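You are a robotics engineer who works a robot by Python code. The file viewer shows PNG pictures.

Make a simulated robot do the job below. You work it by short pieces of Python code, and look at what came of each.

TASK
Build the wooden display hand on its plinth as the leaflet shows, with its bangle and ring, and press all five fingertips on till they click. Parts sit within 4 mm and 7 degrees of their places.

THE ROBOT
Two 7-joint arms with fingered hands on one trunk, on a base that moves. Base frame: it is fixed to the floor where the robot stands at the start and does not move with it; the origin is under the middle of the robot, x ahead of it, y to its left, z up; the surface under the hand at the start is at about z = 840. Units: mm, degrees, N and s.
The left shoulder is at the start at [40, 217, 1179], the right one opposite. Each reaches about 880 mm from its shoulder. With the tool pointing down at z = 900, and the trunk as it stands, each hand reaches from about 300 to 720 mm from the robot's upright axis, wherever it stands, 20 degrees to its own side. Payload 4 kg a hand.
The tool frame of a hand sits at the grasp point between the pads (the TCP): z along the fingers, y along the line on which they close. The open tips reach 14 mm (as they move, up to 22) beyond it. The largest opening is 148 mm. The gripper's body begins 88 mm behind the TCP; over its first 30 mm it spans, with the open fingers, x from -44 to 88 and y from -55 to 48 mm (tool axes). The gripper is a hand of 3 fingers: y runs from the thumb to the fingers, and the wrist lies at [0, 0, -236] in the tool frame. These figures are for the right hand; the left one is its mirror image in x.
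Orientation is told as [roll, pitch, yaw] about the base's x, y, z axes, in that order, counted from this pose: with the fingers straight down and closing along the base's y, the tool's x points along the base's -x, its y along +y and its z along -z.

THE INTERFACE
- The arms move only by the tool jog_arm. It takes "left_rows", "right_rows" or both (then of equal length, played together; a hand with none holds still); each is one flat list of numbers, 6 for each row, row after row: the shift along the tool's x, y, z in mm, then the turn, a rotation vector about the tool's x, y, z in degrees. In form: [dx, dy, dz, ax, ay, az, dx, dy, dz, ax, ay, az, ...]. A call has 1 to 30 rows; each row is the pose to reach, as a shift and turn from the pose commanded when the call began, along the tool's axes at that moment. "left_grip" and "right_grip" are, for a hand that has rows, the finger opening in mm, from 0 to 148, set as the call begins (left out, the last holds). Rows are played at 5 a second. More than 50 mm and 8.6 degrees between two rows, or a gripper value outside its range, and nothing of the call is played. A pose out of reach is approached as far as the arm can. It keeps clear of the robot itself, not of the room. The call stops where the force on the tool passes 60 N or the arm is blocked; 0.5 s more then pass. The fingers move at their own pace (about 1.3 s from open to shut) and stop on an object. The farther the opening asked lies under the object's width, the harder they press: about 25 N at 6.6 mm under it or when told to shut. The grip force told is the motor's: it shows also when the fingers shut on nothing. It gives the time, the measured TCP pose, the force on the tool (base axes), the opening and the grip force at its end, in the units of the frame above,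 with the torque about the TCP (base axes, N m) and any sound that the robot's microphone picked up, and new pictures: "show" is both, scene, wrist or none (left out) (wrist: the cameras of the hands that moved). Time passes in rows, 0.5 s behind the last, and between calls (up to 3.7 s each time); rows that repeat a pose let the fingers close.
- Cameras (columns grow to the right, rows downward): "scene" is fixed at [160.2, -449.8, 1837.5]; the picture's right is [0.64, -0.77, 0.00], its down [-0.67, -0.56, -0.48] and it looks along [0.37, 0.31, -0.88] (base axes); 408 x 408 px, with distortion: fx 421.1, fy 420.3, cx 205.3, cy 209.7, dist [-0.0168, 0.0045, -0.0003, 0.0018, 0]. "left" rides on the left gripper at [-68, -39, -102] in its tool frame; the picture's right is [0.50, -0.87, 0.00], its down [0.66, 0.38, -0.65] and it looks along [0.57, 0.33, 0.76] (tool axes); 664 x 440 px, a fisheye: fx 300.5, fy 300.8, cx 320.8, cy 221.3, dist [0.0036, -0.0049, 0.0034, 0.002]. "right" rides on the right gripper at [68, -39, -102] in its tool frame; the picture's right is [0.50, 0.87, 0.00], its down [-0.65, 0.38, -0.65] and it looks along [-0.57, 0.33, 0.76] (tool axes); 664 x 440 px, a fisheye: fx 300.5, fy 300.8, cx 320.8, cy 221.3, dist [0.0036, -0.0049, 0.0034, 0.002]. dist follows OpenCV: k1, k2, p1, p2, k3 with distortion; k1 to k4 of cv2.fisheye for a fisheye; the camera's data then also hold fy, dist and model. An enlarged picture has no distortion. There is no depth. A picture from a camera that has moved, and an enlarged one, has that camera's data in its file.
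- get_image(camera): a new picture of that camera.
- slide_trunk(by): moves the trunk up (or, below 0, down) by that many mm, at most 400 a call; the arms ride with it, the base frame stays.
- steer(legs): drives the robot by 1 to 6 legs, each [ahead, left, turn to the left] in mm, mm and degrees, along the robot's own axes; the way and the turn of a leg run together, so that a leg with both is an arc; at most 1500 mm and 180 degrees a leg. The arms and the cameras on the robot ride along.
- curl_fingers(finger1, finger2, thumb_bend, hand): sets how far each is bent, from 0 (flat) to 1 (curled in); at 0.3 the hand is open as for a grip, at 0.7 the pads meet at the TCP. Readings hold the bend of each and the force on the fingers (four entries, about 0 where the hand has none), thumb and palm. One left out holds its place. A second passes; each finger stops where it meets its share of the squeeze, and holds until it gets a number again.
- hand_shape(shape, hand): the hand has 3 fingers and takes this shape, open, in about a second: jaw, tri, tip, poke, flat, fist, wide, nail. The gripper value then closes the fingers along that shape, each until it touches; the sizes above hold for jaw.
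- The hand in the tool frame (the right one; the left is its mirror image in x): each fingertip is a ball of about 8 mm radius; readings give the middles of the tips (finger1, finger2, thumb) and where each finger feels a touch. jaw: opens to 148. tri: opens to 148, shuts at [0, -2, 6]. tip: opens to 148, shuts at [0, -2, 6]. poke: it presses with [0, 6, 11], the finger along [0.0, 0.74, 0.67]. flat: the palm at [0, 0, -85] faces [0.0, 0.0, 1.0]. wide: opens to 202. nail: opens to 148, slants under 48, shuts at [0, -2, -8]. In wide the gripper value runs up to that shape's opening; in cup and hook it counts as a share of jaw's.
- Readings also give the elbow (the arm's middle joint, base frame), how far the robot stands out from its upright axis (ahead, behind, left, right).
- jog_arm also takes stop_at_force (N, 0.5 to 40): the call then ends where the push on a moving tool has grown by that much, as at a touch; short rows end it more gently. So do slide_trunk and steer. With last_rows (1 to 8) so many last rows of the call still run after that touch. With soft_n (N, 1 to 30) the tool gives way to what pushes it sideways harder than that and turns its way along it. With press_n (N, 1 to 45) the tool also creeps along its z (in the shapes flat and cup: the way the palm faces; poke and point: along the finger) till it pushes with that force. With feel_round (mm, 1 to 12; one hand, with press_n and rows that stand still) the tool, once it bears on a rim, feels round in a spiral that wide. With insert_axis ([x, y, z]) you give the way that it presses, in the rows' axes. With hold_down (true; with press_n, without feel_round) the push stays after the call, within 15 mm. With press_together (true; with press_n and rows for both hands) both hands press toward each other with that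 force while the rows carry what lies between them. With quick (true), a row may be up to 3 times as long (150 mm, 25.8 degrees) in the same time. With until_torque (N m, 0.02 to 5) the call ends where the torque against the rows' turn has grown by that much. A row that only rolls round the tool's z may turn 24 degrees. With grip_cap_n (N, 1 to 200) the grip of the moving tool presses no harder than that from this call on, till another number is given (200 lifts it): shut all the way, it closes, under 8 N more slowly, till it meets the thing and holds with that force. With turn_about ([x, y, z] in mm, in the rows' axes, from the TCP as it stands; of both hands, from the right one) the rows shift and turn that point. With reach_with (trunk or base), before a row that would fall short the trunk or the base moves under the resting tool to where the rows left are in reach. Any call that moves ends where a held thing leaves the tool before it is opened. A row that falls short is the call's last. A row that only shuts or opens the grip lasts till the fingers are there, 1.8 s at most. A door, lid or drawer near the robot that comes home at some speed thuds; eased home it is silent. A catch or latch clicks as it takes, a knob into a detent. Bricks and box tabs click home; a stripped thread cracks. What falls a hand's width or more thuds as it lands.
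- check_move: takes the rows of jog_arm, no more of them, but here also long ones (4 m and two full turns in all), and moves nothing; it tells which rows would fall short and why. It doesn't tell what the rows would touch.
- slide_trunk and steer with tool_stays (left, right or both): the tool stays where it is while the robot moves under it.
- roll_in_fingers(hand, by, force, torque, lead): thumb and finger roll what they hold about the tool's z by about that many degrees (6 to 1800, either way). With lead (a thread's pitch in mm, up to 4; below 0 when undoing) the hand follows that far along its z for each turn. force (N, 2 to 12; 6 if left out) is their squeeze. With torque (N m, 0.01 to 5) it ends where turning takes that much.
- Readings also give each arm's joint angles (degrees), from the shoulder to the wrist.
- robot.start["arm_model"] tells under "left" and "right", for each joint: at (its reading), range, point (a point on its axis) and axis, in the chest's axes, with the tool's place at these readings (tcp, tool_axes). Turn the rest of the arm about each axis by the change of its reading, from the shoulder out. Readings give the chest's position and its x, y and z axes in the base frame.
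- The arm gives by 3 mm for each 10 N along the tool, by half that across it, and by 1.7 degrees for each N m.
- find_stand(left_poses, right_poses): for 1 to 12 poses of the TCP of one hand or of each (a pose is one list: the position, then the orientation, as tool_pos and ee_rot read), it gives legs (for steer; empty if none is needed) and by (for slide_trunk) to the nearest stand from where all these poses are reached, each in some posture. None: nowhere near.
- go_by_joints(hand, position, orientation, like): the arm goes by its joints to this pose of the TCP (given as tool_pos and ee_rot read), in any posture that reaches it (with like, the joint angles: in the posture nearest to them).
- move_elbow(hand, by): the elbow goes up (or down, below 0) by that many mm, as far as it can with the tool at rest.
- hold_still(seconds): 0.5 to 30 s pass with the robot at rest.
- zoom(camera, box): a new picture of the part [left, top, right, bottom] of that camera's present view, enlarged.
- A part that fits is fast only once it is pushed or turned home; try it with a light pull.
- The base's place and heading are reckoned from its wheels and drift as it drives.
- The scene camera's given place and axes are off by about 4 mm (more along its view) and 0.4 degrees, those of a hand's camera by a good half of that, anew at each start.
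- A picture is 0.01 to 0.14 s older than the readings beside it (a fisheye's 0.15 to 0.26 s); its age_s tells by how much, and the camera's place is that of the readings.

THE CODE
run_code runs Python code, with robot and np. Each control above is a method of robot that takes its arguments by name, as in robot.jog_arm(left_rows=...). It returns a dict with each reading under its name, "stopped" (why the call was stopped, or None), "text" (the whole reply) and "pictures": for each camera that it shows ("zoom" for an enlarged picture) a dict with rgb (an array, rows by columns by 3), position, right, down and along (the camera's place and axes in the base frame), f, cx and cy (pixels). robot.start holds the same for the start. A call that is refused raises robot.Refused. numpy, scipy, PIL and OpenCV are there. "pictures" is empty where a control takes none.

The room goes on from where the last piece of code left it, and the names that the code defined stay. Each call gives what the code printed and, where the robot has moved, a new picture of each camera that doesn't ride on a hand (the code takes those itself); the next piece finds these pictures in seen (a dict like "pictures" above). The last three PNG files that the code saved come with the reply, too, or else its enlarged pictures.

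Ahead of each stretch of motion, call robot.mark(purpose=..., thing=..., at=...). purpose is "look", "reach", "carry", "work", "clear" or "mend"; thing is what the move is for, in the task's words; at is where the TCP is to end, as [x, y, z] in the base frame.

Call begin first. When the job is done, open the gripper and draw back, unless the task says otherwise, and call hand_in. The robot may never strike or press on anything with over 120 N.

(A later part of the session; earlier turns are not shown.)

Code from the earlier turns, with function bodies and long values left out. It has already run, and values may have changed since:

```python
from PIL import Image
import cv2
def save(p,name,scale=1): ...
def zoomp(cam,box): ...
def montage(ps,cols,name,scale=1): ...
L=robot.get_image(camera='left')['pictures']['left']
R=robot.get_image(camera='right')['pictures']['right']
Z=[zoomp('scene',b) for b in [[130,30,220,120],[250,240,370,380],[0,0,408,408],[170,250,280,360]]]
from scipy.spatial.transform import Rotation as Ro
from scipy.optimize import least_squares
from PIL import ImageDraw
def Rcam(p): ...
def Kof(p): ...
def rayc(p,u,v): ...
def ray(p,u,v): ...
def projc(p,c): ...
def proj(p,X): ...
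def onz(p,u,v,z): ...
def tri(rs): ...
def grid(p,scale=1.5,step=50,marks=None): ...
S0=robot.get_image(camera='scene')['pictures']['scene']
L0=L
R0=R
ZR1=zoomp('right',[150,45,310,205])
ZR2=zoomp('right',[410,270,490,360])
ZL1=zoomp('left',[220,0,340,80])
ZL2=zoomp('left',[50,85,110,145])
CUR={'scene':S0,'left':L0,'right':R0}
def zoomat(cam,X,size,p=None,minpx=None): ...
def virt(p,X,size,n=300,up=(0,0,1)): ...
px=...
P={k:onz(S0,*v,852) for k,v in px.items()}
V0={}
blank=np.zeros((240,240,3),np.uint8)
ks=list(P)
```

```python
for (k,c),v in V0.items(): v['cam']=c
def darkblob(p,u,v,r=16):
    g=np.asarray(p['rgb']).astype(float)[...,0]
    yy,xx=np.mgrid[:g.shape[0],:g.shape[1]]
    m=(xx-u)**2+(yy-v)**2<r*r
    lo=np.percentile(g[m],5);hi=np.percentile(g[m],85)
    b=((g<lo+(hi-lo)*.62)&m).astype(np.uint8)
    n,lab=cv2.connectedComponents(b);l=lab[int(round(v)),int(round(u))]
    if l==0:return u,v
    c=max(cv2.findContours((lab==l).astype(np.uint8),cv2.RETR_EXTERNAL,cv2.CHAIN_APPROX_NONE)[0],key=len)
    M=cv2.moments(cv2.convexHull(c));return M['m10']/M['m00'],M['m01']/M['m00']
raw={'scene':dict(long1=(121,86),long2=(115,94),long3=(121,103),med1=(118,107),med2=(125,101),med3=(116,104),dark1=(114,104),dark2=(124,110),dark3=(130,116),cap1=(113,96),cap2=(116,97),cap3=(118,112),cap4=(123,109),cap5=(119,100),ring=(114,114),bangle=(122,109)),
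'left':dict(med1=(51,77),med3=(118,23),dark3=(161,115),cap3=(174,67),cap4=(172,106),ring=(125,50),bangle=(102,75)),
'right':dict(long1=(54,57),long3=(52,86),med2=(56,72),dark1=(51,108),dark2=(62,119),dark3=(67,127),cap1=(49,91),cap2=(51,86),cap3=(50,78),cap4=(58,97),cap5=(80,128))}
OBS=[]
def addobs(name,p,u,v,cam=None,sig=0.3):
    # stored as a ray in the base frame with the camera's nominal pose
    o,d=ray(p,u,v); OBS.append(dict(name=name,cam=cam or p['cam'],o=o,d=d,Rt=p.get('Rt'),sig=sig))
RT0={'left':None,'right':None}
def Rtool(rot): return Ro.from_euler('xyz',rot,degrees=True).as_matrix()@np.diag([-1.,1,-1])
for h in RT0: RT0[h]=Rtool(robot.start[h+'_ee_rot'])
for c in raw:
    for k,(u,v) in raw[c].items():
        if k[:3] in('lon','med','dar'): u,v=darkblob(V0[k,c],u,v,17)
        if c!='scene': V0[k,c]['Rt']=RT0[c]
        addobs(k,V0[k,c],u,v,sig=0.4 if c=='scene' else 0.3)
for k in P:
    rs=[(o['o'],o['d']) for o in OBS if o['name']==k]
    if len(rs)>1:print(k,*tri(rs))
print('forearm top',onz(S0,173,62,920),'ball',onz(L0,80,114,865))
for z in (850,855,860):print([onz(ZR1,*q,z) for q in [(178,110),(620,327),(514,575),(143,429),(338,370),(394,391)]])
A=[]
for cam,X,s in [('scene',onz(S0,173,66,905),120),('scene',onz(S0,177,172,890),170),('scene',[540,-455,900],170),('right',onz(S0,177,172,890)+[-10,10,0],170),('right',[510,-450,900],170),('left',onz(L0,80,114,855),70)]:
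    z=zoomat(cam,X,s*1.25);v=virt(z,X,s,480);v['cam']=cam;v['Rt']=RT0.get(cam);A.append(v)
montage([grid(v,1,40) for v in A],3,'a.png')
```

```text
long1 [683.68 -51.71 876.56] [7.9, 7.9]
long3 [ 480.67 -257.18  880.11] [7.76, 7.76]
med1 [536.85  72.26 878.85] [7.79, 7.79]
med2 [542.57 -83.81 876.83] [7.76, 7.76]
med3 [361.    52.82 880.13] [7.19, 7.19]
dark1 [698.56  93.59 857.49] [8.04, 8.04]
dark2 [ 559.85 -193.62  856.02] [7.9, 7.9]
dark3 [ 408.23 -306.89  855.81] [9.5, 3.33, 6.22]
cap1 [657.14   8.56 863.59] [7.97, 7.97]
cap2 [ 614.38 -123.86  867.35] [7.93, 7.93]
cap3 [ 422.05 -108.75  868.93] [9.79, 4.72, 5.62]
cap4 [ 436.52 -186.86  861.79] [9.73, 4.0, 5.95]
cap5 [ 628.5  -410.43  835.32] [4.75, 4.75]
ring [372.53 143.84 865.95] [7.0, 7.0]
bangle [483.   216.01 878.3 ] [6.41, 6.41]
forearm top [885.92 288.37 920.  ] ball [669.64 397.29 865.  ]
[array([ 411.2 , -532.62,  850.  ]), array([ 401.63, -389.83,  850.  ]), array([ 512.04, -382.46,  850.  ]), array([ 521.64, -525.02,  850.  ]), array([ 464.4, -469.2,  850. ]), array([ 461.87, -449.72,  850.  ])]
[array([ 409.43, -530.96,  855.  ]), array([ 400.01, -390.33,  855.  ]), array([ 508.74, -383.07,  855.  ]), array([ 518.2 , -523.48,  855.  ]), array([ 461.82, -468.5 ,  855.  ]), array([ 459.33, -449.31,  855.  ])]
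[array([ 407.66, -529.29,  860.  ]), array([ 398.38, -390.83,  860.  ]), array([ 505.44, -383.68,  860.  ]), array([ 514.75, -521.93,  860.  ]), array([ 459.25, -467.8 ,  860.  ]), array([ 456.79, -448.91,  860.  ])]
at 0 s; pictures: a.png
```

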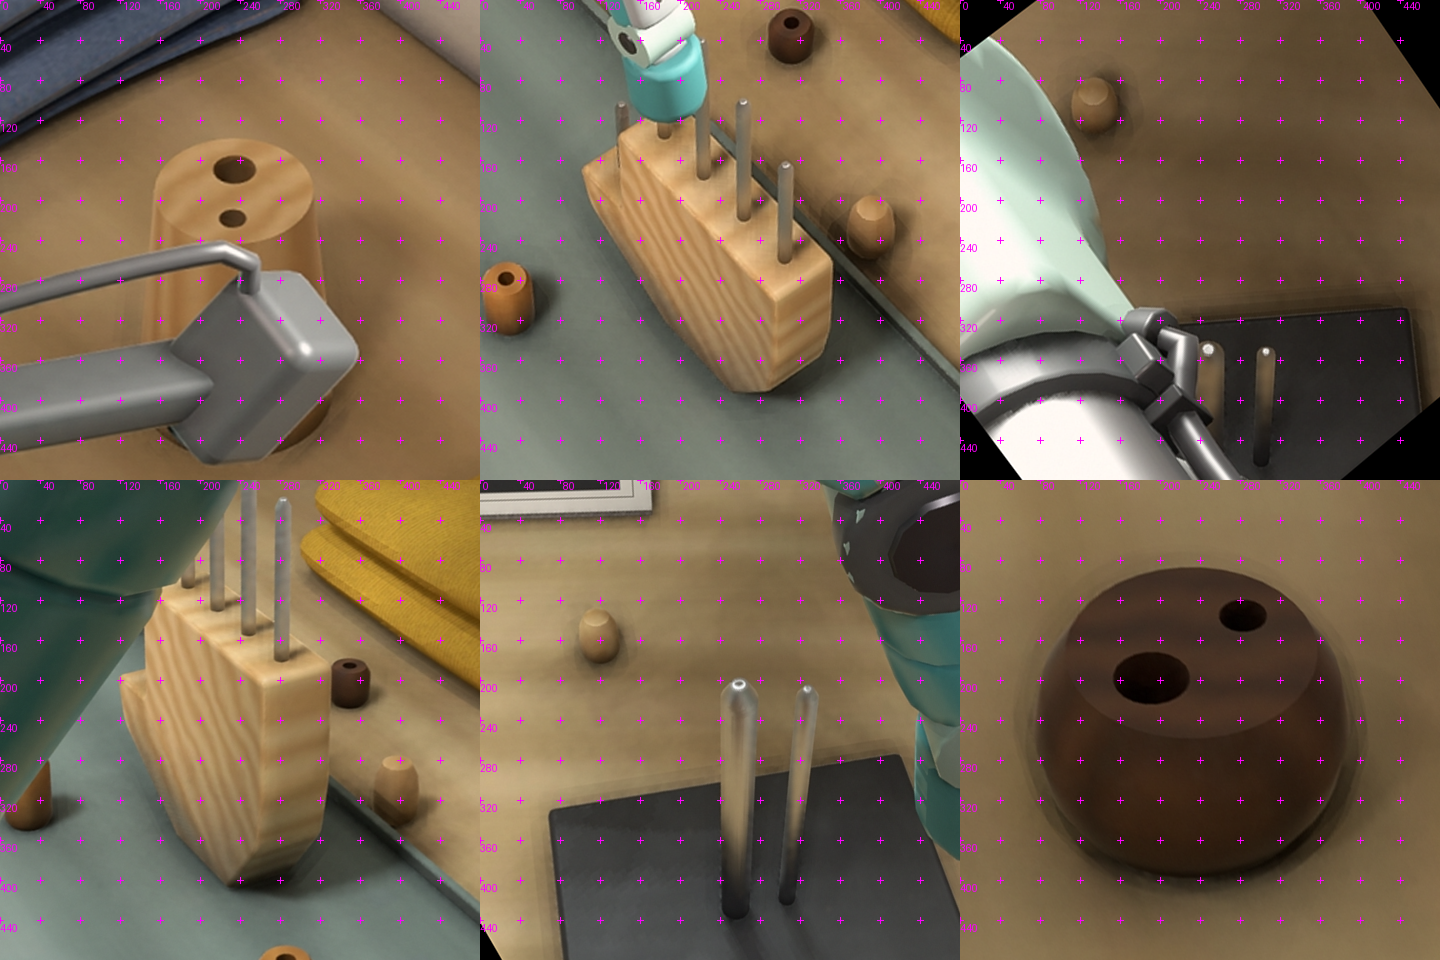

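```python
addobs('rodA',A[2],248,349,sig=.5);addobs('rodB',A[2],306,351,sig=.5)
addobs('rodA',A[4],258.3,204);addobs('rodB',A[4],327,208.5)
addobs('p0_4',A[1],305.5,164,sig=.5);addobs('p0_3',A[1],262.5,102,sig=.5);addobs('p0_0',A[1],141.5,103,sig=.5)
for z,c in((ZR1,'right'),(ZR2,'right'),(ZL1,'left'),(ZL2,'left')): z['cam']=c;z['Rt']=RT0[c]
addobs('p0_4',ZR2,304.2,546.8);addobs('p0_3',ZR2,371.6,611.4)
addobs('p0_0',ZL1,94,276);addobs('p0_3',ZL1,329.6,63)
CAL={'scene':np.zeros(6),'left':np.zeros(6),'right':np.zeros(6)}
def corr(o,cal=None):
    c=(cal or CAL)[o['cam']];Rt=o['Rt'] if o['Rt'] is not None else np.eye(3)
    return o['o']+Rt@c[:3],Ro.from_rotvec(np.radians(Rt@c[3:])).apply(o['d'])
def BA(extra=None,verbose=True):
    names=sorted({o['name'] for o in OBS if sum(q['name']==o['name'] for q in OBS)>1})
    X0=[tri([corr(o) for o in OBS if o['name']==n])[0] for n in names]
    ix={n:i for i,n in enumerate(names)};ob=[o for o in OBS if o['name'] in ix]
    def un(x): return {'scene':x[:6],'left':x[6:12],'right':x[12:18]},x[18:].reshape(-1,3)
    def f(x):
        cal,X=un(x);r=[x[:6]/[5,5,6,.45,.45,.45],x[6:12]/[2.3,2.3,2.3,.25,.25,.25],x[12:18]/[2.3,2.3,2.3,.25,.25,.25]]
        for o in ob:
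            oo,d=corr(o,cal);r.append(np.cross(X[ix[o['name']]]-oo,d)/o['sig'])
        if extra:r.append(np.array(extra({n:X[i] for n,i in ix.items()})))
        return np.concatenate(r)
    s=least_squares(f,np.concatenate([CAL['scene'],CAL['left'],CAL['right'],np.ravel(X0)]))
    cal,X=un(s.x);CAL.update(cal)
    if verbose:
        print('cost',s.cost,CAL)
        for n in names:print(n,*tri([corr(o) for o in ob if o['name']==n]))
    return {n:X[i] for n,i in ix.items()}
def ex(X):
    z=lambda n:X[n][2]
    return [(z(a)-z(b))/.2 for a,b in [('long1','long3'),('med1','med2'),('med1','med3'),('dark1','dark2'),('dark1','dark3'),('cap1','cap4'),('cap1','cap5'),('cap2','cap3')]]
W=BA(ex)
def cray(p,u,v,cam=None):
    o,d=ray(p,u,v);return corr(dict(o=o,d=d,cam=cam or p['cam'],Rt=p.get('Rt')))
def conz(p,u,v,z,cam=None):
    o,d=cray(p,u,v,cam);return o+d*(z-o[2])/d[2]
S0['cam']='scene';L0['cam']='left';R0['cam']='right';L0['Rt']=RT0['left'];R0['Rt']=RT0['right']
```

```text
cost 4.163482242054287 {'scene': array([-3.5 ,  3.01,  3.16,  0.33,  0.42,  0.15]), 'left': array([ 0.95, -0.12,  1.29,  0.06, -0.04,  0.18]), 'right': array([-1.69, -0.51, -0.83, -0.13, -0.08, -0.09])}
bangle [478.31 234.23 858.77] [0.14, 0.14]
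cap1 [654.12  16.14 862.72] [0.03, 0.03]
cap2 [ 609.94 -118.36  868.18] [0.03, 0.03]
cap3 [ 419.14 -104.53  868.94] [0.11, 0.05, 0.09]
cap4 [ 433.56 -182.9   862.39] [0.07, 0.07, 0.07]
cap5 [ 604.94 -406.35  863.07] [0.0, 0.0]
dark1 [695.74 101.94 856.6 ] [0.03, 0.03]
dark2 [ 555.32 -188.38  856.95] [0.02, 0.02]
dark3 [ 405.22 -302.99  856.55] [0.09, 0.02, 0.1]
long1 [678.87 -46.32 877.9 ] [0.03, 0.03]
long3 [ 477.7  -251.09  877.96] [0.05, 0.05]
med1 [532.04  79.69 872.66] [0.08, 0.08]
med2 [540.95 -74.8  872.92] [0.02, 0.02]
med3 [353.75  60.55 873.07] [0.08, 0.08]
p0_0 [588.11  76.81 929.34] [0.0, 0.0]
p0_3 [ 582.06    7.84 1002.95] [0.26, 0.16, 0.1]
p0_4 [580.36 -13.51 991.74] [0.15, 0.15]
ring [364.8  155.16 854.54] [0.09, 0.09]
rodA [ 459.1  -448.02  983.77] [0.01, 0.01]
rodB [ 460.34 -466.56  977.65] [0.02, 0.02]
at 0 s; pictures: none, as the robot has not moved
```

```python
for z in (905,910,915): print(z,'forearm holes',conz(A[0],234.5,169.5,z),conz(A[0],232.5,218,z),'ctr',conz(A[0],234,191,z))
print('forearm foot',conz(A[0],237,398,840))
for z in (862,866,870): print(z,'ball holes',conz(A[5],191,198,z),conz(A[5],282.5,135,z),'ctr',conz(A[5],231,173,z))
def cpic(p,cam=None):
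    """picture with calibrated pose"""
    c=CAL[cam or p['cam']];Rt=p.get('Rt');Rt=np.eye(3) if Rt is None else Rt
    Q=Ro.from_rotvec(np.radians(Rt@c[3:])).as_matrix();q=dict(p)
    q['position']=p['position']+Rt@c[:3]
    for k in('right','down','along'):q[k]=Q@np.array(p[k])
    return q
def ortho(p,z,xr,yr,s):
    xs=np.arange(xr[1],xr[0],-s);ys=np.arange(yr[1],yr[0],-s)
    Y,X=np.meshgrid(ys,xs);G=np.stack([X.ravel(),Y.ravel(),np.full(X.size,z)],1)
    m=proj(p,G).astype(np.float32).reshape(len(xs),len(ys),2)
    return cv2.remap(np.asarray(p['rgb']).astype(np.uint8),m[...,0],m[...,1],cv2.INTER_CUBIC)
big=zoomp('scene',[0,0,408,408]);big['cam']='scene'
im=Image.fromarray(ortho(cpic(S0),840,(-100,1100),(-800,800),1.25));d=ImageDraw.Draw(im)
for x in range(-100,1101,100):
    d.text((2,(1100-x)/1.25),str(x),fill=(255,0,255))
    for y in range(-800,801,100):
        a,b=(800-y)/1.25,(1100-x)/1.25;d.line([a-4,b,a+4,b],fill=(255,0,255));d.line([a,b-4,a,b+4],fill=(255,0,255))
        if x==1100:d.text((a,2),str(y),fill=(255,0,255))
im.save('a.png')
# leaflet corners: scene + right cam
print('leaflet bottom',conz(S0,223,160,840),conz(S0,342,252,840))
for z in (1000,1040,1080):print('leaflet top',z,conz(S0,268,64,z),conz(S0,408,151,z))
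print('base edge',[conz(S0,*q,z) for q in [(166,375)] for z in (100,200,300)])
for pose in ([880,300,900,0,0,0],[880,300,900,0,-20,0],[665,400,860,0,0,0],[460,-455,1040,0,0,0]):
    print(pose,robot.find_stand(left_poses=[pose]))
```

```text
905 forearm holes [891.6  320.31 905.  ] [878.35 307.45 905.  ] ctr [885.76 314.51 905.  ]
910 forearm holes [887.67 316.21 910.  ] [874.5  303.42 910.  ] ctr [881.87 310.44 910.  ]
915 forearm holes [883.74 312.11 915.  ] [870.64 299.39 915.  ] ctr [877.97 306.37 915.  ]
forearm foot [880.42 308.84 840.  ]
862 ball holes [666.24 407.94 862.  ] [682.7  417.47 862.  ] ctr [673.23 411.54 862.  ]
866 ball holes [665.16 403.78 866.  ] [681.45 413.22 866.  ] ctr [672.07 407.35 866.  ]
870 ball holes [664.07 399.62 870.  ] [680.2  408.96 870.  ] ctr [670.91 403.15 870.  ]
leaflet bottom [730.81 -18.93 840.  ] [ 701.14 -434.54  840.  ]
leaflet top 1000 [ 977.09   23.12 1000.  ] [ 950.66 -419.95 1000.  ]
leaflet top 1040 [ 938.05    0.76 1040.  ] [ 912.88 -421.22 1040.  ]
leaflet top 1080 [ 899.02  -21.59 1080.  ] [ 875.1 -422.5 1080. ]
base edge [array([ 217.83, -174.18,  100.  ]), array([ 214.31, -189.84,  200.  ]), array([ 210.8, -205.5,  300. ])]
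[880, 300, 900, 0, 0, 0] {'stopped': None, 'text': 'legs: [[150.0, 300.0, 0.0], [0.0, 0.0, -90.0]]\nby: -100.0', 'legs': [[150.0, 300.0, 0.0], [0.0, 0.0, -90.0]], 'by': -100.0, 'pictures': {}}
[880, 300, 900, 0, -20, 0] {'stopped': None, 'text': 'legs: [[75.0, 150.0, 0.0], [0.0, 0.0, -60.0]]\nby: -100.0', 'legs': [[75.0, 150.0, 0.0], [0.0, 0.0, -60.0]], 'by': -100.0, 'pictures': {}}
[665, 400, 860, 0, 0, 0] {'stopped': None, 'text': 'legs: [[75.0, 75.0, 0.0], [0.0, 0.0, -15.0]]\nby: -100.0', 'legs': [[75.0, 75.0, 0.0], [0.0, 0.0, -15.0]], 'by': -100.0, 'pictures': {}}
[460, -455, 1040, 0, 0, 0] {'stopped': None, 'text': 'legs: [[0.0, -300.0, 0.0], [0.0, 0.0, -15.0]]\nby: 0.0', 'legs': [[0.0, -300.0, 0.0], [0.0, 0.0, -15.0]], 'by': 0.0, 'pictures': {}}
at 0 s; pictures: scene, a.png
```

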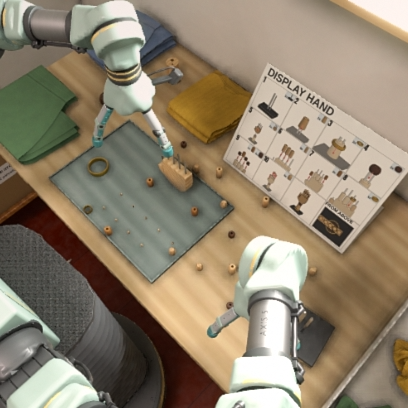

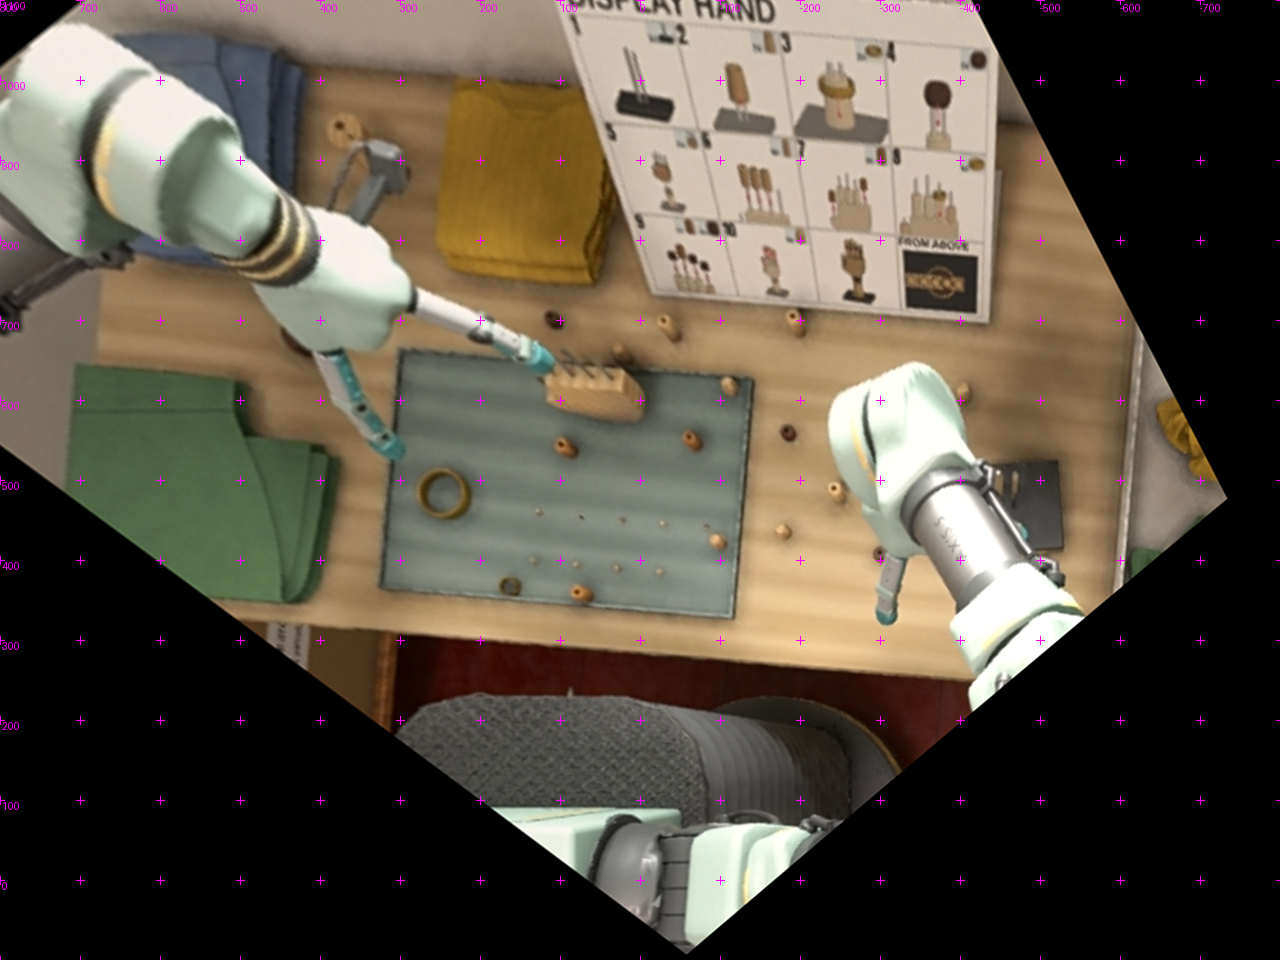

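```python
Zs=zoomp('scene',[0,160,248,408]);Zs['cam']='scene'
Zl=zoomp('left',[300,100,560,400]);Zl['cam']='left';Zl['Rt']=RT0['left']
Zl2=zoomp('left',[130,200,370,420]);Zl2['cam']='left';Zl2['Rt']=RT0['left']
Zr=zoomp('right',[400,0,664,300]);Zr['cam']='right';Zr['Rt']=RT0['right']
montage([grid(Zs,1.6),grid(Zl,1),grid(Zl2,1),grid(Zr,1)],2,'a.png')
Zs2=zoomp('scene',[280,0,408,128]);Zs2['cam']='scene'
Zs3=zoomp('scene',[300,280,408,408]);Zs3['cam']='scene'
Zs4=zoomp('scene',[85,115,125,155]);Zs5=zoomp('scene',[200,305,240,345])
montage([grid(z,1.5) for z in (Zs2,Zs3,Zs4,Zs5)],2,'b.png')
```

```text
at 0 s; pictures: a.png, b.png
```

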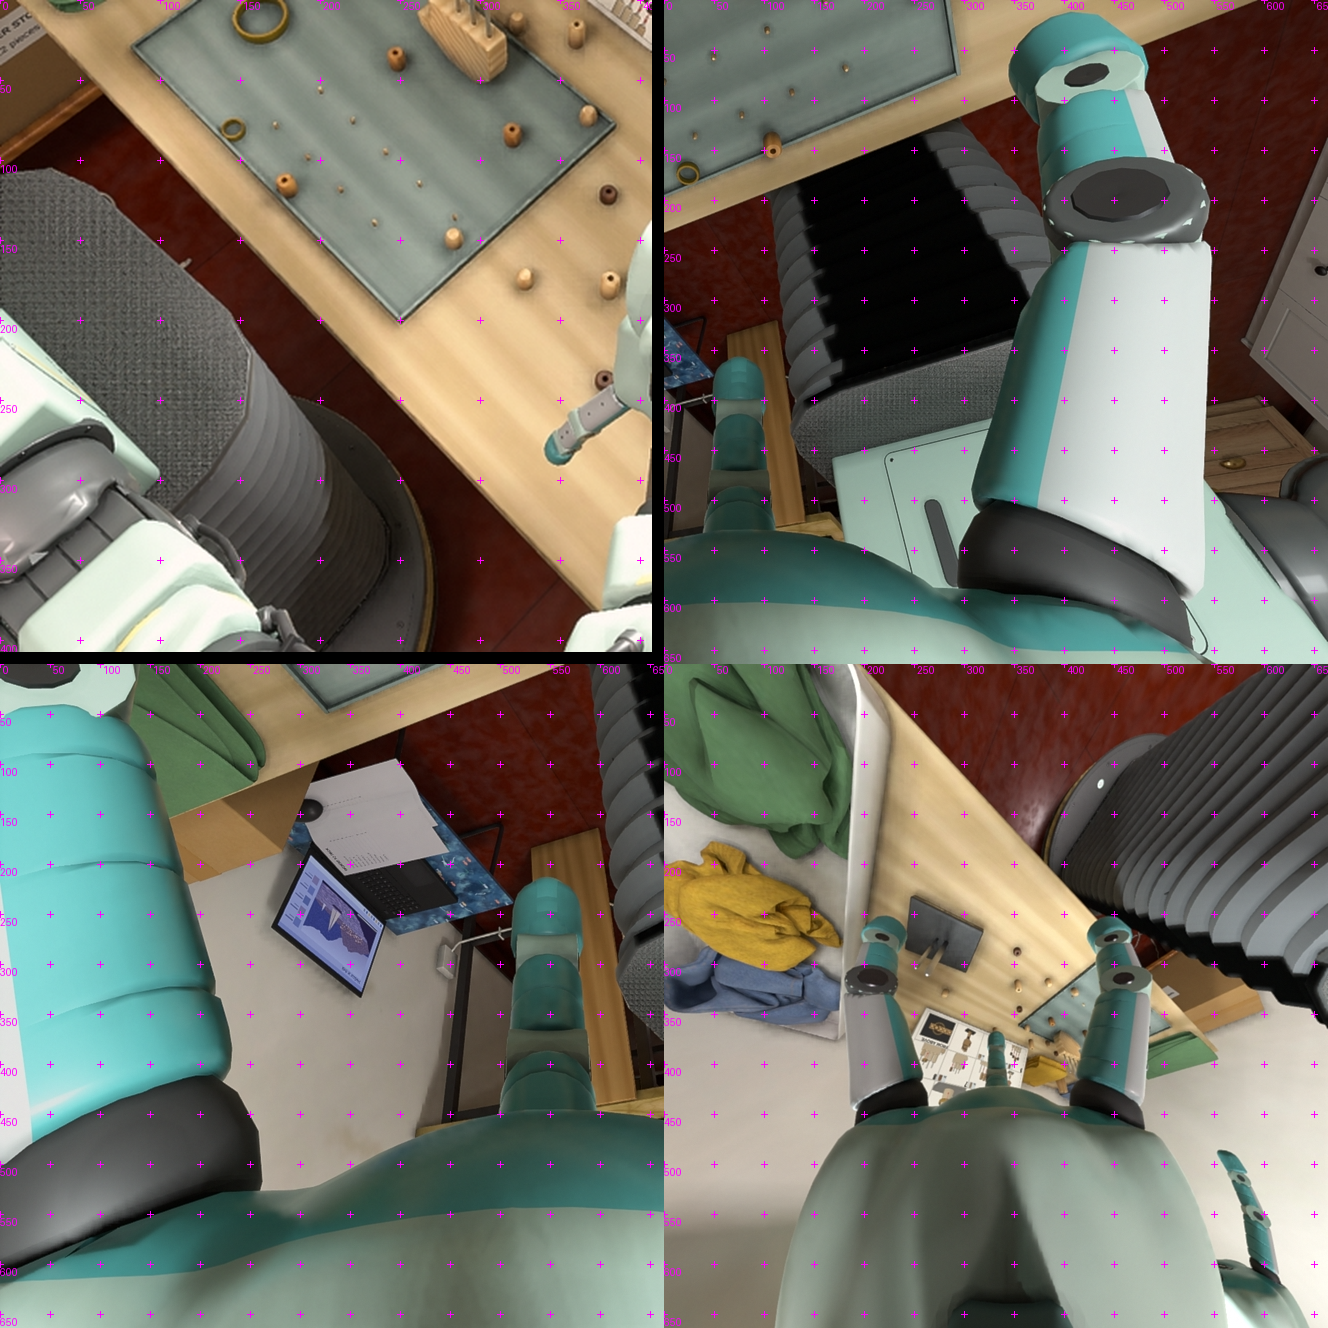

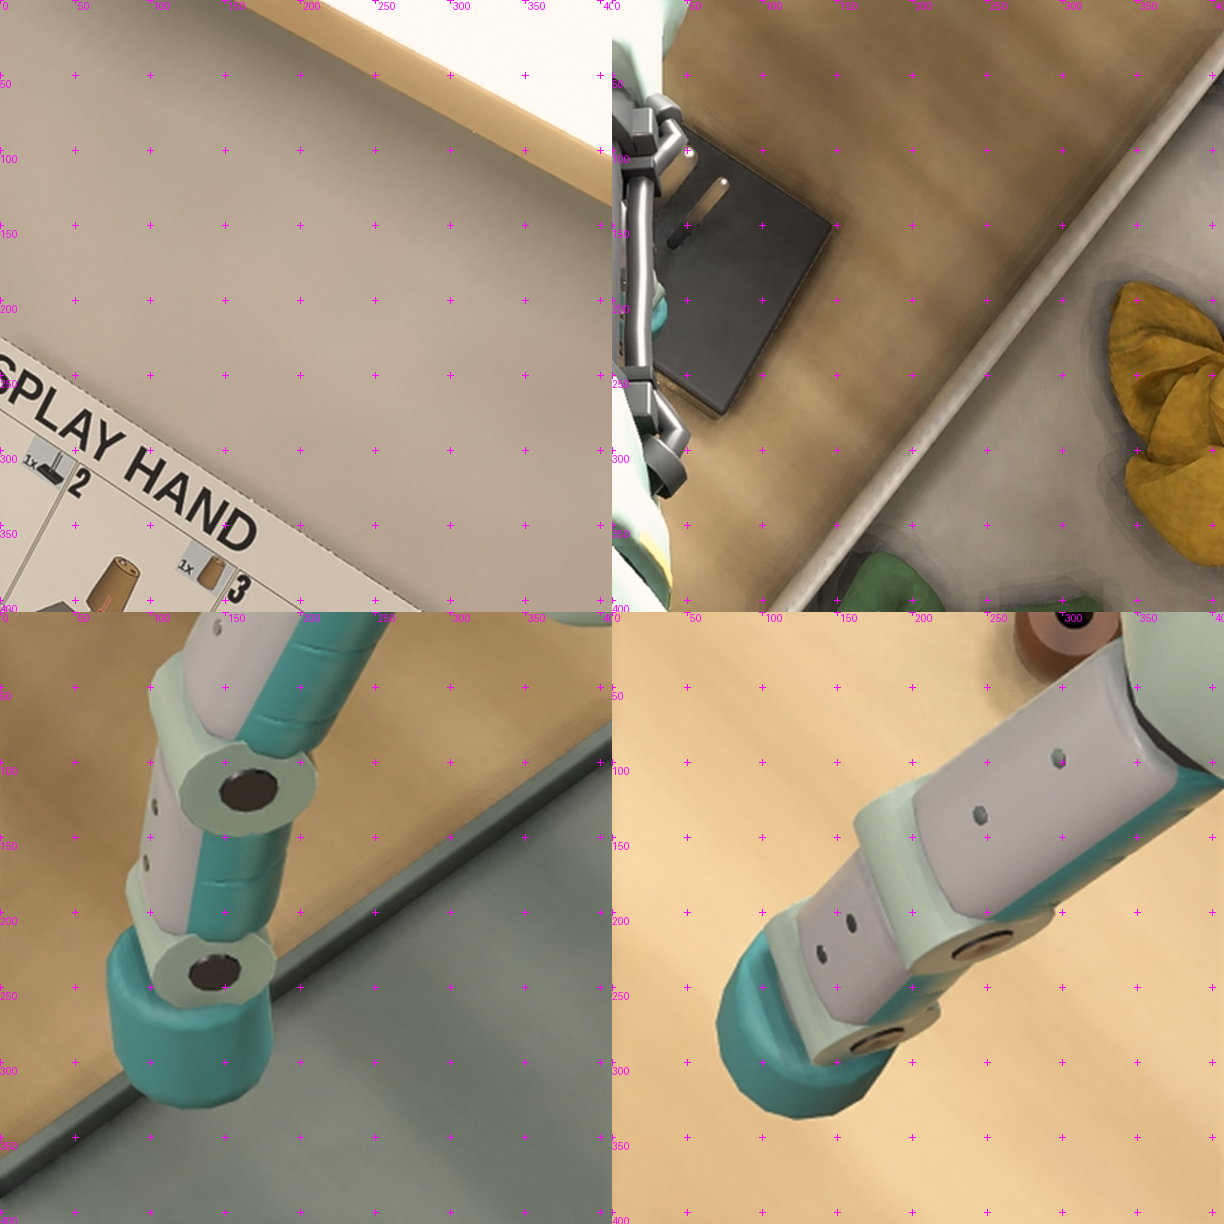

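```python
for z in (880,900,920,940,960,980):
    print(z,[conz(Zs,*q,z)[:2] for q in [(30,106),(62,118),(140,190),(157,220),(155,255),(120,310)]],[conz(Zl,*q,z)[:2] for q in [(170,388),(345,338),(128,420)]])
print('base',[[conz(Zs,*q,z)[:2] for q in [(200,252),(245,285),(272,350),(266,405)]] for z in (100,200,300)])
for z in (0,100,300,500): print('box',z,[conz(Zs,*q,z)[:2] for q in [(0,103),(65,62),(0,60)]],[conz(Zl2,*q,z)[:2] for q in [(318,100),(290,180),(190,218),(222,137)]],[conz(R0,*q,z)[:2] for q in [(573,157),(630,212),(636,238),(600,258)]])
for z in (1250,1300,1350,1400,1450): print('shelf',z,[conz(Zs2,*q,z)[:2] for q in [(165,0),(407,137)]])
for z in (840,900,950,1000): print('basket',z,[conz(Zs3,*q,z)[:2] for q in [(125,400),(400,50)]],[conz(Zr,*q,z)[:2] for q in [(195,60),(178,330)]])
AM=robot.start['arm_model']
def fk(h,q,full=False):
    m=AM[h];T=np.eye(4);pts=[]
    for i in range(7):
        a=np.array(m['axis'][i]);a/=np.linalg.norm(a);p=np.array(m['point'][i])
        pts.append(T[:3,:3]@p+T[:3,3])
        Rm=Ro.from_rotvec(a*np.radians(q[i]-m['at'][i])).as_matrix();M=np.eye(4);M[:3,:3]=Rm;M[:3,3]=p-Rm@p;T=T@M
    out=T[:3,:3]@np.array(m['tcp'])+T[:3,3],T[:3,:3]@np.array(m['tool_axes']).T
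    return (*out,np.array(pts)) if full else out
print(fk('left',AM['left']['at']))
```

```text
880 [array([210.95, 244.37]), array([229.94, 188.87]), array([228.52,   6.72]), array([213.59, -46.26]), array([177.21, -81.61]), array([  95.73, -100.6 ])] [array([-49.9 , 163.12]), array([-55.71, -89.88]), array([-104.16,  260.75])]
900 [array([209.82, 229.99]), array([228.42, 175.64]), array([227.02,  -2.72]), array([212.4, -54.6]), array([176.78, -89.21]), array([  97.  , -107.81])] [array([-18.94, 153.88]), array([-24.46, -86.17]), array([-70.42, 246.52])]
920 [array([208.69, 215.6 ]), array([226.89, 162.4 ]), array([225.53, -12.16]), array([211.22, -62.94]), array([176.36, -96.81]), array([  98.27, -115.01])] [array([ 12.02, 144.65]), array([  6.8 , -82.46]), array([-36.69, 232.29])]
940 [array([207.56, 201.21]), array([225.37, 149.17]), array([224.03, -21.6 ]), array([210.03, -71.28]), array([ 175.93, -104.42]), array([  99.54, -122.22])] [array([ 42.98, 135.41]), array([ 38.06, -78.74]), array([ -2.95, 218.06])]
960 [array([206.43, 186.82]), array([223.84, 135.93]), array([222.54, -31.04]), array([208.85, -79.62]), array([ 175.5 , -112.02]), array([ 100.81, -129.43])] [array([ 73.94, 126.18]), array([ 69.31, -75.03]), array([ 30.78, 203.83])]
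980 [array([205.3 , 172.43]), array([222.32, 122.7 ]), array([221.04, -40.48]), array([207.66, -87.96]), array([ 175.07, -119.62]), array([ 102.08, -136.64])] [array([104.89, 116.95]), array([100.57, -71.32]), array([ 64.52, 189.6 ])]
base [[array([273.05, 132.27]), array([287.16, -13.28]), array([ 218.56, -168.29]), array([ 122.24, -238.48])], [array([266.37,  99.  ]), array([279.67, -38.18]), array([ 215.01, -184.29]), array([ 124.22, -250.44])], [array([259.68,  65.74]), array([272.17, -63.09]), array([ 211.46, -200.29]), array([ 126.2 , -262.41])]]
box 0 [array([208.6 , 955.82]), array([427.35, 917.87]), array([ 301.16, 1080.86])] [array([-154.02, 1153.2 ]), array([-374.26, 1488.35]), array([-349.57, 1942.9 ]), array([-122.32, 1516.57])] [array([  53.59, 1087.64]), array([-143.4 , 2195.31]), array([-109.86, 2748.46]), array([ 311.27, 2471.76])]
box 100 [array([205.78, 879.62]), array([412.65, 843.73]), array([293.31, 997.87])] [array([ -98.23, 1061.09]), array([-301.13, 1369.87]), array([-278.39, 1788.65]), array([ -69.02, 1395.87])] [array([ 74.13, 959.67]), array([-106.18, 1973.53]), array([ -75.47, 2479.83]), array([ 309.99, 2226.56])]
box 300 [array([200.14, 727.22]), array([383.24, 695.45]), array([277.61, 831.88])] [array([ 13.37, 876.87]), array([-154.88, 1132.9 ]), array([-136.02, 1480.15]), array([  37.59, 1154.47])] [array([115.21, 703.73]), array([ -31.73, 1529.97]), array([  -6.71, 1942.57]), array([ 307.41, 1736.17])]
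box 500 [array([194.5 , 574.81]), array([353.83, 547.17]), array([261.92, 665.89])] [array([124.96, 692.66]), array([ -8.62, 895.94]), array([   6.35, 1171.65]), array([144.19, 913.06])] [array([156.28, 447.8 ]), array([  42.71, 1086.41]), array([  62.05, 1405.31]), array([ 304.84, 1245.78])]
shelf 1250 [array([ 985.76, -106.53]), array([ 964.99, -300.88])]
shelf 1300 [array([ 915.58, -135.33]), array([ 896.57, -313.23])]
shelf 1350 [array([ 845.4 , -164.14]), array([ 828.15, -325.58])]
shelf 1400 [array([ 775.22, -192.94]), array([ 759.72, -337.93])]
shelf 1450 [array([ 705.04, -221.74]), array([ 691.3 , -350.28])]
basket 840 [array([ 370.48, -600.69]), array([ 715.07, -631.22])] [array([ 270.8 , -618.88]), array([ 765.24, -660.34])]
basket 900 [array([ 357.66, -591.47]), array([ 681.59, -620.16])] [array([ 275.25, -584.44]), array([ 682.63, -618.6 ])]
basket 950 [array([ 346.98, -583.77]), array([ 653.69, -610.95])] [array([ 278.96, -555.74]), array([ 613.78, -583.82])]
basket 1000 [array([ 336.3 , -576.08]), array([ 625.79, -601.73])] [array([ 282.68, -527.04]), array([ 544.94, -549.04])]
(array([480.1,  25.1,  -4.4]), array([[-1.  , -0.  ,  0.01],
       [-0.  ,  1.  , -0.  ],
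       [-0.01, -0.  , -1.  ]]))
at 0 s; pictures: none, as the robot has not moved
```

```python
def Rz(a): return Ro.from_euler('z',a,degrees=True).as_matrix()
def Ry(yaw): return Rtool([0,0,yaw])
def rel(stand,X): return Rz(-stand[2])@(np.array(X,float)-[stand[0],stand[1],0])
W['long2']=conz(V0['long2','scene'],*darkblob(V0['long2','scene'],115,94),878)
print(W['long2'])
T={'ball':([672,407,868],180),'bangle':([478,234,868],90),'palm':([585,30,940],85),'pl_low':([460,-457,905],64),'pl_hi':([460,-457,1190],94),'pl_lit':([462,-490,1170],34),
'long1':([679,-46,880],120),'long2':([690,-203,880],120),'med3':([354,60,872],30),'ring':([365,155,862],0),'dark1':([696,102,860],94),'cap5':([605,-406,864],94),'dark3':([405,-303,860],94)}
def fs(stand,X,yaw,h='left'):
    r=robot.find_stand(**{h+'_poses':[list(map(float,rel(stand,X)))+[0,0,float((yaw-stand[2]+180)%360-180)]]})
    return r.get('legs'),r.get('by')
for st in [(55,250,-65),(50,260,-75),(30,250,-75)]:
    print(st,fs(st,[881,310,905],14),fs(st,[881,310,990],14))
for st in [(0,-70,-50),(0,-90,-45),(10,-110,-40)]:
    print(st)
    for k,(X,y) in T.items():print('  ',k,rel(st,X),fs(st,X,y))
```

```text
[ 684.66 -201.36  878.  ]
(55, 250, -65) ([[0.0, 150.0, 0.0]], 0.0) ([[0.0, 150.0, 0.0]], 0.0)
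(50, 260, -75) ([[0.0, 150.0, 0.0]], 0.0) ([[0.0, 150.0, 0.0]], 0.0)
(30, 250, -75) ([[0.0, 150.0, 0.0]], 0.0) ([[0.0, 150.0, 0.0]], 0.0)
(0, -70, -50)
   ball [ 66.55 821.39 868.  ] ([[0.0, 150.0, 0.0]], 0.0)
   bangle [ 74.37 561.58 868.  ] ([], 0.0)
   palm [299.43 512.41 940.  ] ([], 0.0)
   pl_low [592.14 103.62 905.  ] ([[0.0, 0.0, -15.0]], 0.0)
   pl_hi [ 592.14  103.62 1190.  ] ([[0.0, 0.0, -30.0]], 0.0)
   pl_lit [ 618.71   83.94 1170.  ] ([[0.0, 0.0, -30.0]], 100.0)
   long1 [418.07 535.57 880.  ] ([], 0.0)
   long2 [545.41 443.08 880.  ] ([[0.0, 0.0, -15.0]], 0.0)
   med3 [127.96 354.74 872.  ] ([[-75.0, -75.0, 0.0]], 0.0)
   ring [ 62.26 424.23 862.  ] ([], 100.0)
   dark1 [315.62 643.73 860.  ] ([], 0.0)
   cap5 [646.28 247.48 864.  ] ([[0.0, 0.0, -30.0]], 0.0)
   dark3 [438.82 160.48 860.  ] ([], 0.0)
(0, -90, -45)
   ball [123.74 826.61 868.  ] ([[0.0, 150.0, 0.0]], 0.0)
   bangle [108.89 567.1  868.  ] ([], 0.0)
   palm [328.8  498.51 940.  ] ([], 0.0)
   pl_low [584.78  65.76 905.  ] ([[0.0, 0.0, -15.0]], 0.0)
   pl_hi [ 584.78   65.76 1190.  ] ([[0.0, 0.0, -30.0]], 0.0)
   pl_lit [ 609.53   43.84 1170.  ] ([[0.0, 0.0, -30.0]], 100.0)
   long1 [449.01 511.24 880.  ] ([], 0.0)
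   long2 [567.81 408.   880.  ] ([[75.0, 0.0, 0.0]], -100.0)
   med3 [144.25 356.38 872.  ] ([[-75.0, -75.0, 0.0]], 0.0)
   ring [ 84.85 431.34 862.  ] ([], 100.0)
   dark1 [356.38 627.91 860.  ] ([], -100.0)
   cap5 [651.25 204.35 864.  ] ([[0.0, 0.0, -30.0]], 0.0)
   dark3 [436.99 135.76 860.  ] ([], 0.0)
(10, -110, -40)
   ball [174.8  821.57 868.  ] ([[0.0, 150.0, 0.0]], 0.0)
   bangle [137.39 564.34 868.  ] ([], 0.0)
   palm [350.49 476.85 940.  ] ([], 0.0)
   pl_low [567.77  23.44 905.  ] ([[0.0, 0.0, -15.0]], 0.0)
   pl_hi [ 567.77   23.44 1190.  ] ([[0.0, 0.0, -30.0]], 0.0)
   pl_lit [ 590.51   -0.56 1170.  ] ([[0.0, 0.0, -30.0]], 100.0)
   long1 [471.35 479.05 880.  ] ([], 0.0)
   long2 [580.69 365.85 880.  ] ([[0.0, 0.0, -15.0]], 0.0)
   med3 [154.25 351.35 872.  ] ([[-75.0, -75.0, 0.0]], 0.0)
   ring [101.61 431.19 862.  ] ([], 100.0)
   dark1 [389.24 603.35 860.  ] ([[0.0, 75.0, 0.0]], 0.0)
   cap5 [646.06 155.71 864.  ] ([[0.0, 0.0, -30.0]], 0.0)
   dark3 [426.65 106.05 860.  ] ([], 0.0)
at 0 s; pictures: scene
```

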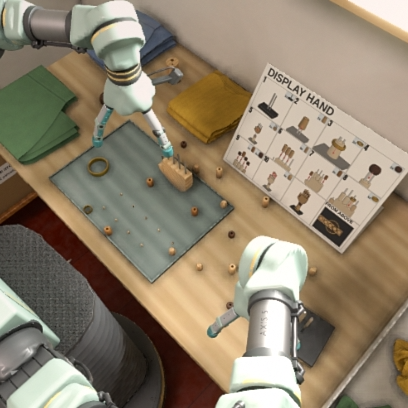

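```python
ST=robot.start
def pose(h,s=None):
    s=s or ST; return np.array(s[h+'_tool_pos'],float),Rtool(s[h+'_ee_rot'])
def rowof(p0,R0_,p,Rm):
    return list(R0_.T@(np.array(p,float)-p0))+list(np.degrees(Ro.from_matrix(R0_.T@Rm).as_rotvec()))
def chk(h,wps):
    p0,R0_=pose(h);rows=[]
    for p,y in wps: rows+=rowof(p0,R0_,p,Ry(y) if np.isscalar(y) else y)
    return robot.check_move(**{h+'_rows':[float(x) for x in rows]})['text']
for st in [(55,250,-65),(50,260,-75)]:
    for z in (905,990):
        X=rel(st,[881,310,z]);print(st,X,chk('left',[([400,400,1050],40),([200,700,1000],14-st[2]),(X,14-st[2])]))
st=(0,-70,-50)
for k,(X,y) in T.items():
    X=rel(st,X);y=y-st[2]
    print(k,X,y,chk('left',[([450,300,1100],y/2),([450,300,1100],min(y,179)),(X,y)]))
```

```text
(55, 250, -65) [294.7  773.97 905.  ] every row is in reach
left fingertips at the last pose, as now bent (base frame): [[267.0, 853.0, 900.0], [240.0, 714.0, 900.0], [374.0, 760.0, 900.0]]
(55, 250, -65) [294.7  773.97 990.  ] every row is in reach
left fingertips at the last pose, as now bent (base frame): [[267.0, 853.0, 985.0], [240.0, 714.0, 985.0], [374.0, 760.0, 985.0]]
(50, 260, -75) [166.78 815.63 905.  ] every row is in reach
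left fingertips at the last pose, as now bent (base frame): [[126.0, 889.0, 899.0], [123.0, 747.0, 900.0], [248.0, 816.0, 900.0]]
(50, 260, -75) [166.78 815.63 990.  ] every row is in reach
left fingertips at the last pose, as now bent (base frame): [[126.0, 889.0, 984.0], [123.0, 747.0, 985.0], [248.0, 816.0, 985.0]]
ball [ 66.55 821.39 868.  ] 230 left hand would fall short: row 3 (row 3: joint 7 at its end (1 is at the shoulder); short by 199.0 mm and 89.0 degrees; another posture of the arm reaches the last pose; with reach_with the robot looks for a place from which the rows are in reach)
left fingertips at the last pose, as now bent (base frame): [[51.0, 742.0, 862.0], [143.0, 851.0, 863.0], [3.0, 876.0, 862.0]]
bangle [ 74.37 561.58 868.  ] 140 every row is in reach
left fingertips at the last pose, as now bent (base frame): [[-7.0, 577.0, 862.0], [102.0, 486.0, 863.0], [126.0, 626.0, 863.0]]
palm [299.43 512.41 940.  ] 135 every row is in reach
left fingertips at the last pose, as now bent (base frame): [[219.0, 535.0, 935.0], [320.0, 435.0, 935.0], [356.0, 572.0, 935.0]]
pl_low [592.14 103.62 905.  ] 114 every row is in reach
left fingertips at the last pose, as now bent (base frame): [[525.0, 154.0, 901.0], [583.0, 24.0, 901.0], [666.0, 139.0, 901.0]]
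pl_hi [ 592.14  103.62 1190.  ] 144 every row is in reach
left fingertips at the last pose, as now bent (base frame): [[509.0, 114.0, 1186.0], [624.0, 31.0, 1186.0], [639.0, 172.0, 1186.0]]
pl_lit [ 618.71   83.94 1170.  ] 84 every row is in reach
left fingertips at the last pose, as now bent (base frame): [[584.0, 161.0, 1166.0], [569.0, 19.0, 1166.0], [699.0, 77.0, 1166.0]]
long1 [418.07 535.57 880.  ] 170 every row is in reach
left fingertips at the last pose, as now bent (base frame): [[340.0, 509.0, 875.0], [480.0, 485.0, 875.0], [431.0, 618.0, 875.0]]
long2 [545.41 443.08 880.  ] 170 every row is in reach
left fingertips at the last pose, as now bent (base frame): [[468.0, 417.0, 875.0], [607.0, 392.0, 876.0], [559.0, 526.0, 875.0]]
med3 [127.96 354.74 872.  ] 80 left hand would fall short: row 3 (row 3: joint 4 at its end (1 is at the shoulder); short by 188.0 mm and 0.0 degrees; the last pose is in reach with the trunk moved by 150.0 mm; with reach_with the robot looks for a place from which the rows are in reach)
left fingertips at the last pose, as now bent (base frame): [[99.0, 433.0, 867.0], [75.0, 293.0, 867.0], [208.0, 342.0, 867.0]]
ring [ 62.26 424.23 862.  ] 50 left hand would fall short: row 3 (row 3: joint 4 at its end (1 is at the shoulder); short by 245.0 mm and 0.0 degrees; the last pose is in reach with the trunk moved by 100.0 mm; with reach_with the robot looks for a place from which the rows are in reach)
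left fingertips at the last pose, as now bent (base frame): [[76.0, 506.0, 857.0], [-16.0, 398.0, 857.0], [124.0, 373.0, 857.0]]
dark1 [315.62 643.73 860.  ] 144 every row is in reach
left fingertips at the last pose, as now bent (base frame): [[233.0, 654.0, 855.0], [348.0, 570.0, 855.0], [363.0, 712.0, 855.0]]
cap5 [646.28 247.48 864.  ] 144 every row is in reach
left fingertips at the last pose, as now bent (base frame): [[564.0, 258.0, 860.0], [679.0, 174.0, 860.0], [694.0, 316.0, 860.0]]
dark3 [438.82 160.48 860.  ] 144 every row is in reach
left fingertips at the last pose, as now bent (base frame): [[357.0, 171.0, 855.0], [472.0, 87.0, 856.0], [486.0, 229.0, 855.0]]
at 0 s; pictures: scene
```

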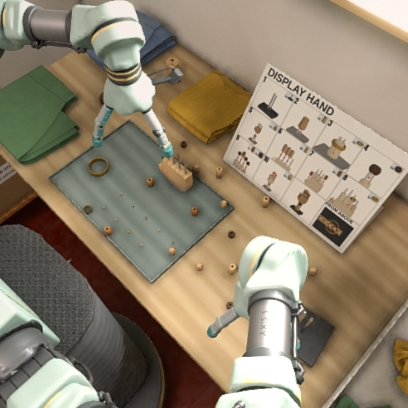

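```python
LOG=[]
def upd(r):
    global ST
    ST=r;LOG.append({k:v for k,v in r.items() if k!='pictures'});return r
def brief(r=None,h='left'):
    r=r or ST
    print('t',r['t'],'stop',r['stopped'],'pos',r[h+'_tool_pos'],'rot',r[h+'_ee_rot'],'F',r[h+'_force'],'T',r[h+'_torque'],'w',r[h+'_gripper_width'],'gf',r[h+'_grip_force'],'q',r[h+'_joint angles'],'elb',r[h+'_elbow'],{k:v for k,v in r.items() if 'sound' in k or 'heard' in k})
def twist(dx,dy,th):
    a=np.radians(th)
    if abs(a)<1e-6:return [dx,dy,0.]
    v=Rz(-th/2)[:2,:2]@[dx,dy]*(a/2)/np.sin(a/2);return [float(v[0]),float(v[1]),float(th)]
robot.mark(purpose='reach',thing='forearm of the display hand',at=[881,310,905])
r=upd(robot.steer(legs=[twist(50,255,-68)]))
print(r['text'])
```

```text
t: 3.4
left_tool_pos: [248.0, -193.3, 1169.6]
left_ee_rot: [0.2, 0.2, -68.4]
left_force: [0.1, 0.5, 0.6]
left_torque: [0.0, 0.0, 0.0]
left_gripper_width: 148.1
left_grip_force: 0.1
left_shape: jaw
left_bend: [0.3, 0.3, 0.3]
left_finger forces: [0.1, 0.0, 0.1, 0.0, 0.0, 0.0]
left_fingertips: [[-70.4, 41.2, 5.3], [71.1, 41.0, 5.9], [0.2, -81.3, 6.0]]
left_joint angles: [119.8, 12.5, -94.4, 79.4, -102.9, 120.4, -63.4]
left_elbow: [427.7, 19.4, 1357.8]
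right_tool_pos: [-174.7, -227.1, 1078.3]
right_ee_rot: [0.2, 0.1, -68.4]
right_force: [-0.5, 0.4, -0.5]
right_torque: [-0.02, -0.01, -0.04]
right_gripper_width: 147.8
right_grip_force: 0.2
right_shape: jaw
right_bend: [0.3, 0.3, 0.3]
right_finger forces: [0.0, 0.0, 0.0, 0.0, 0.1, 0.0]
right_fingertips: [[70.4, 40.5, 6.1], [-70.7, 41.2, 5.9], [-0.4, -81.6, 5.6]]
right_joint angles: [-12.0, 131.0, 8.5, 118.9, -78.2, 78.8, 97.0]
right_elbow: [-360.2, -34.6, 1411.5]
trunk travel left (down, up): [-350.0, 156.0]
robot x, y, heading: [48.6, 255.1, -68.2]
stands out: [585.0, 276.0, 330.0, 573.0]
chest position: [48.4, 248.9, 1178.7]
chest axes: [[0.3688, -0.9295, -0.0041], [0.9295, 0.3687, 0.002], [-0.0004, -0.0046, 1.0]]
at 3 s; pictures: scene
```

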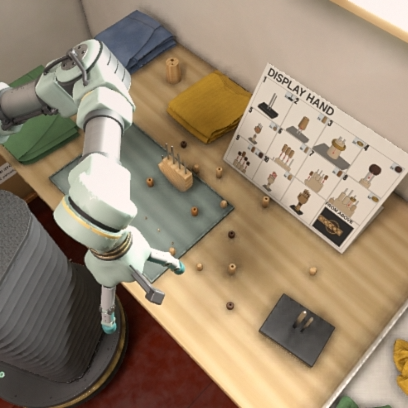

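```python
STAND='A'
def tag(p,cam):
    p['cam']=cam;p['stand']=STAND if cam!='scene' else '0'
    if cam!='scene': p['tcp'],p['Rt']=pose(cam)
    return p
def snap(cam):
    r=robot.get_image(camera=cam);CUR[cam]=tag(r['pictures'][cam],cam);return CUR[cam]
def look(cam,X,size,n=480,up=(0,0,1)):
    z=zoomat(cam,X,size*1.3)
    if z is None:return None
    v=virt(tag(z,cam),X,size,n,up);v['stand']=z['stand'];return v
snap('scene');snap('left');snap('right')
B1=[look('scene',[888,305,875],110),look('scene',[595,30,930],190),look('scene',[470,-460,910],200),look('left',[585,30,930],200),look('left',[881,310,875],130),look('scene',[680,400,855],80)]
montage([grid(v,1,40) if v else blank for v in B1],3,'a.png')
montage([CUR['left'],CUR['right']],2,'b.png')
```

```text
at 3 s; pictures: a.png, b.png
```

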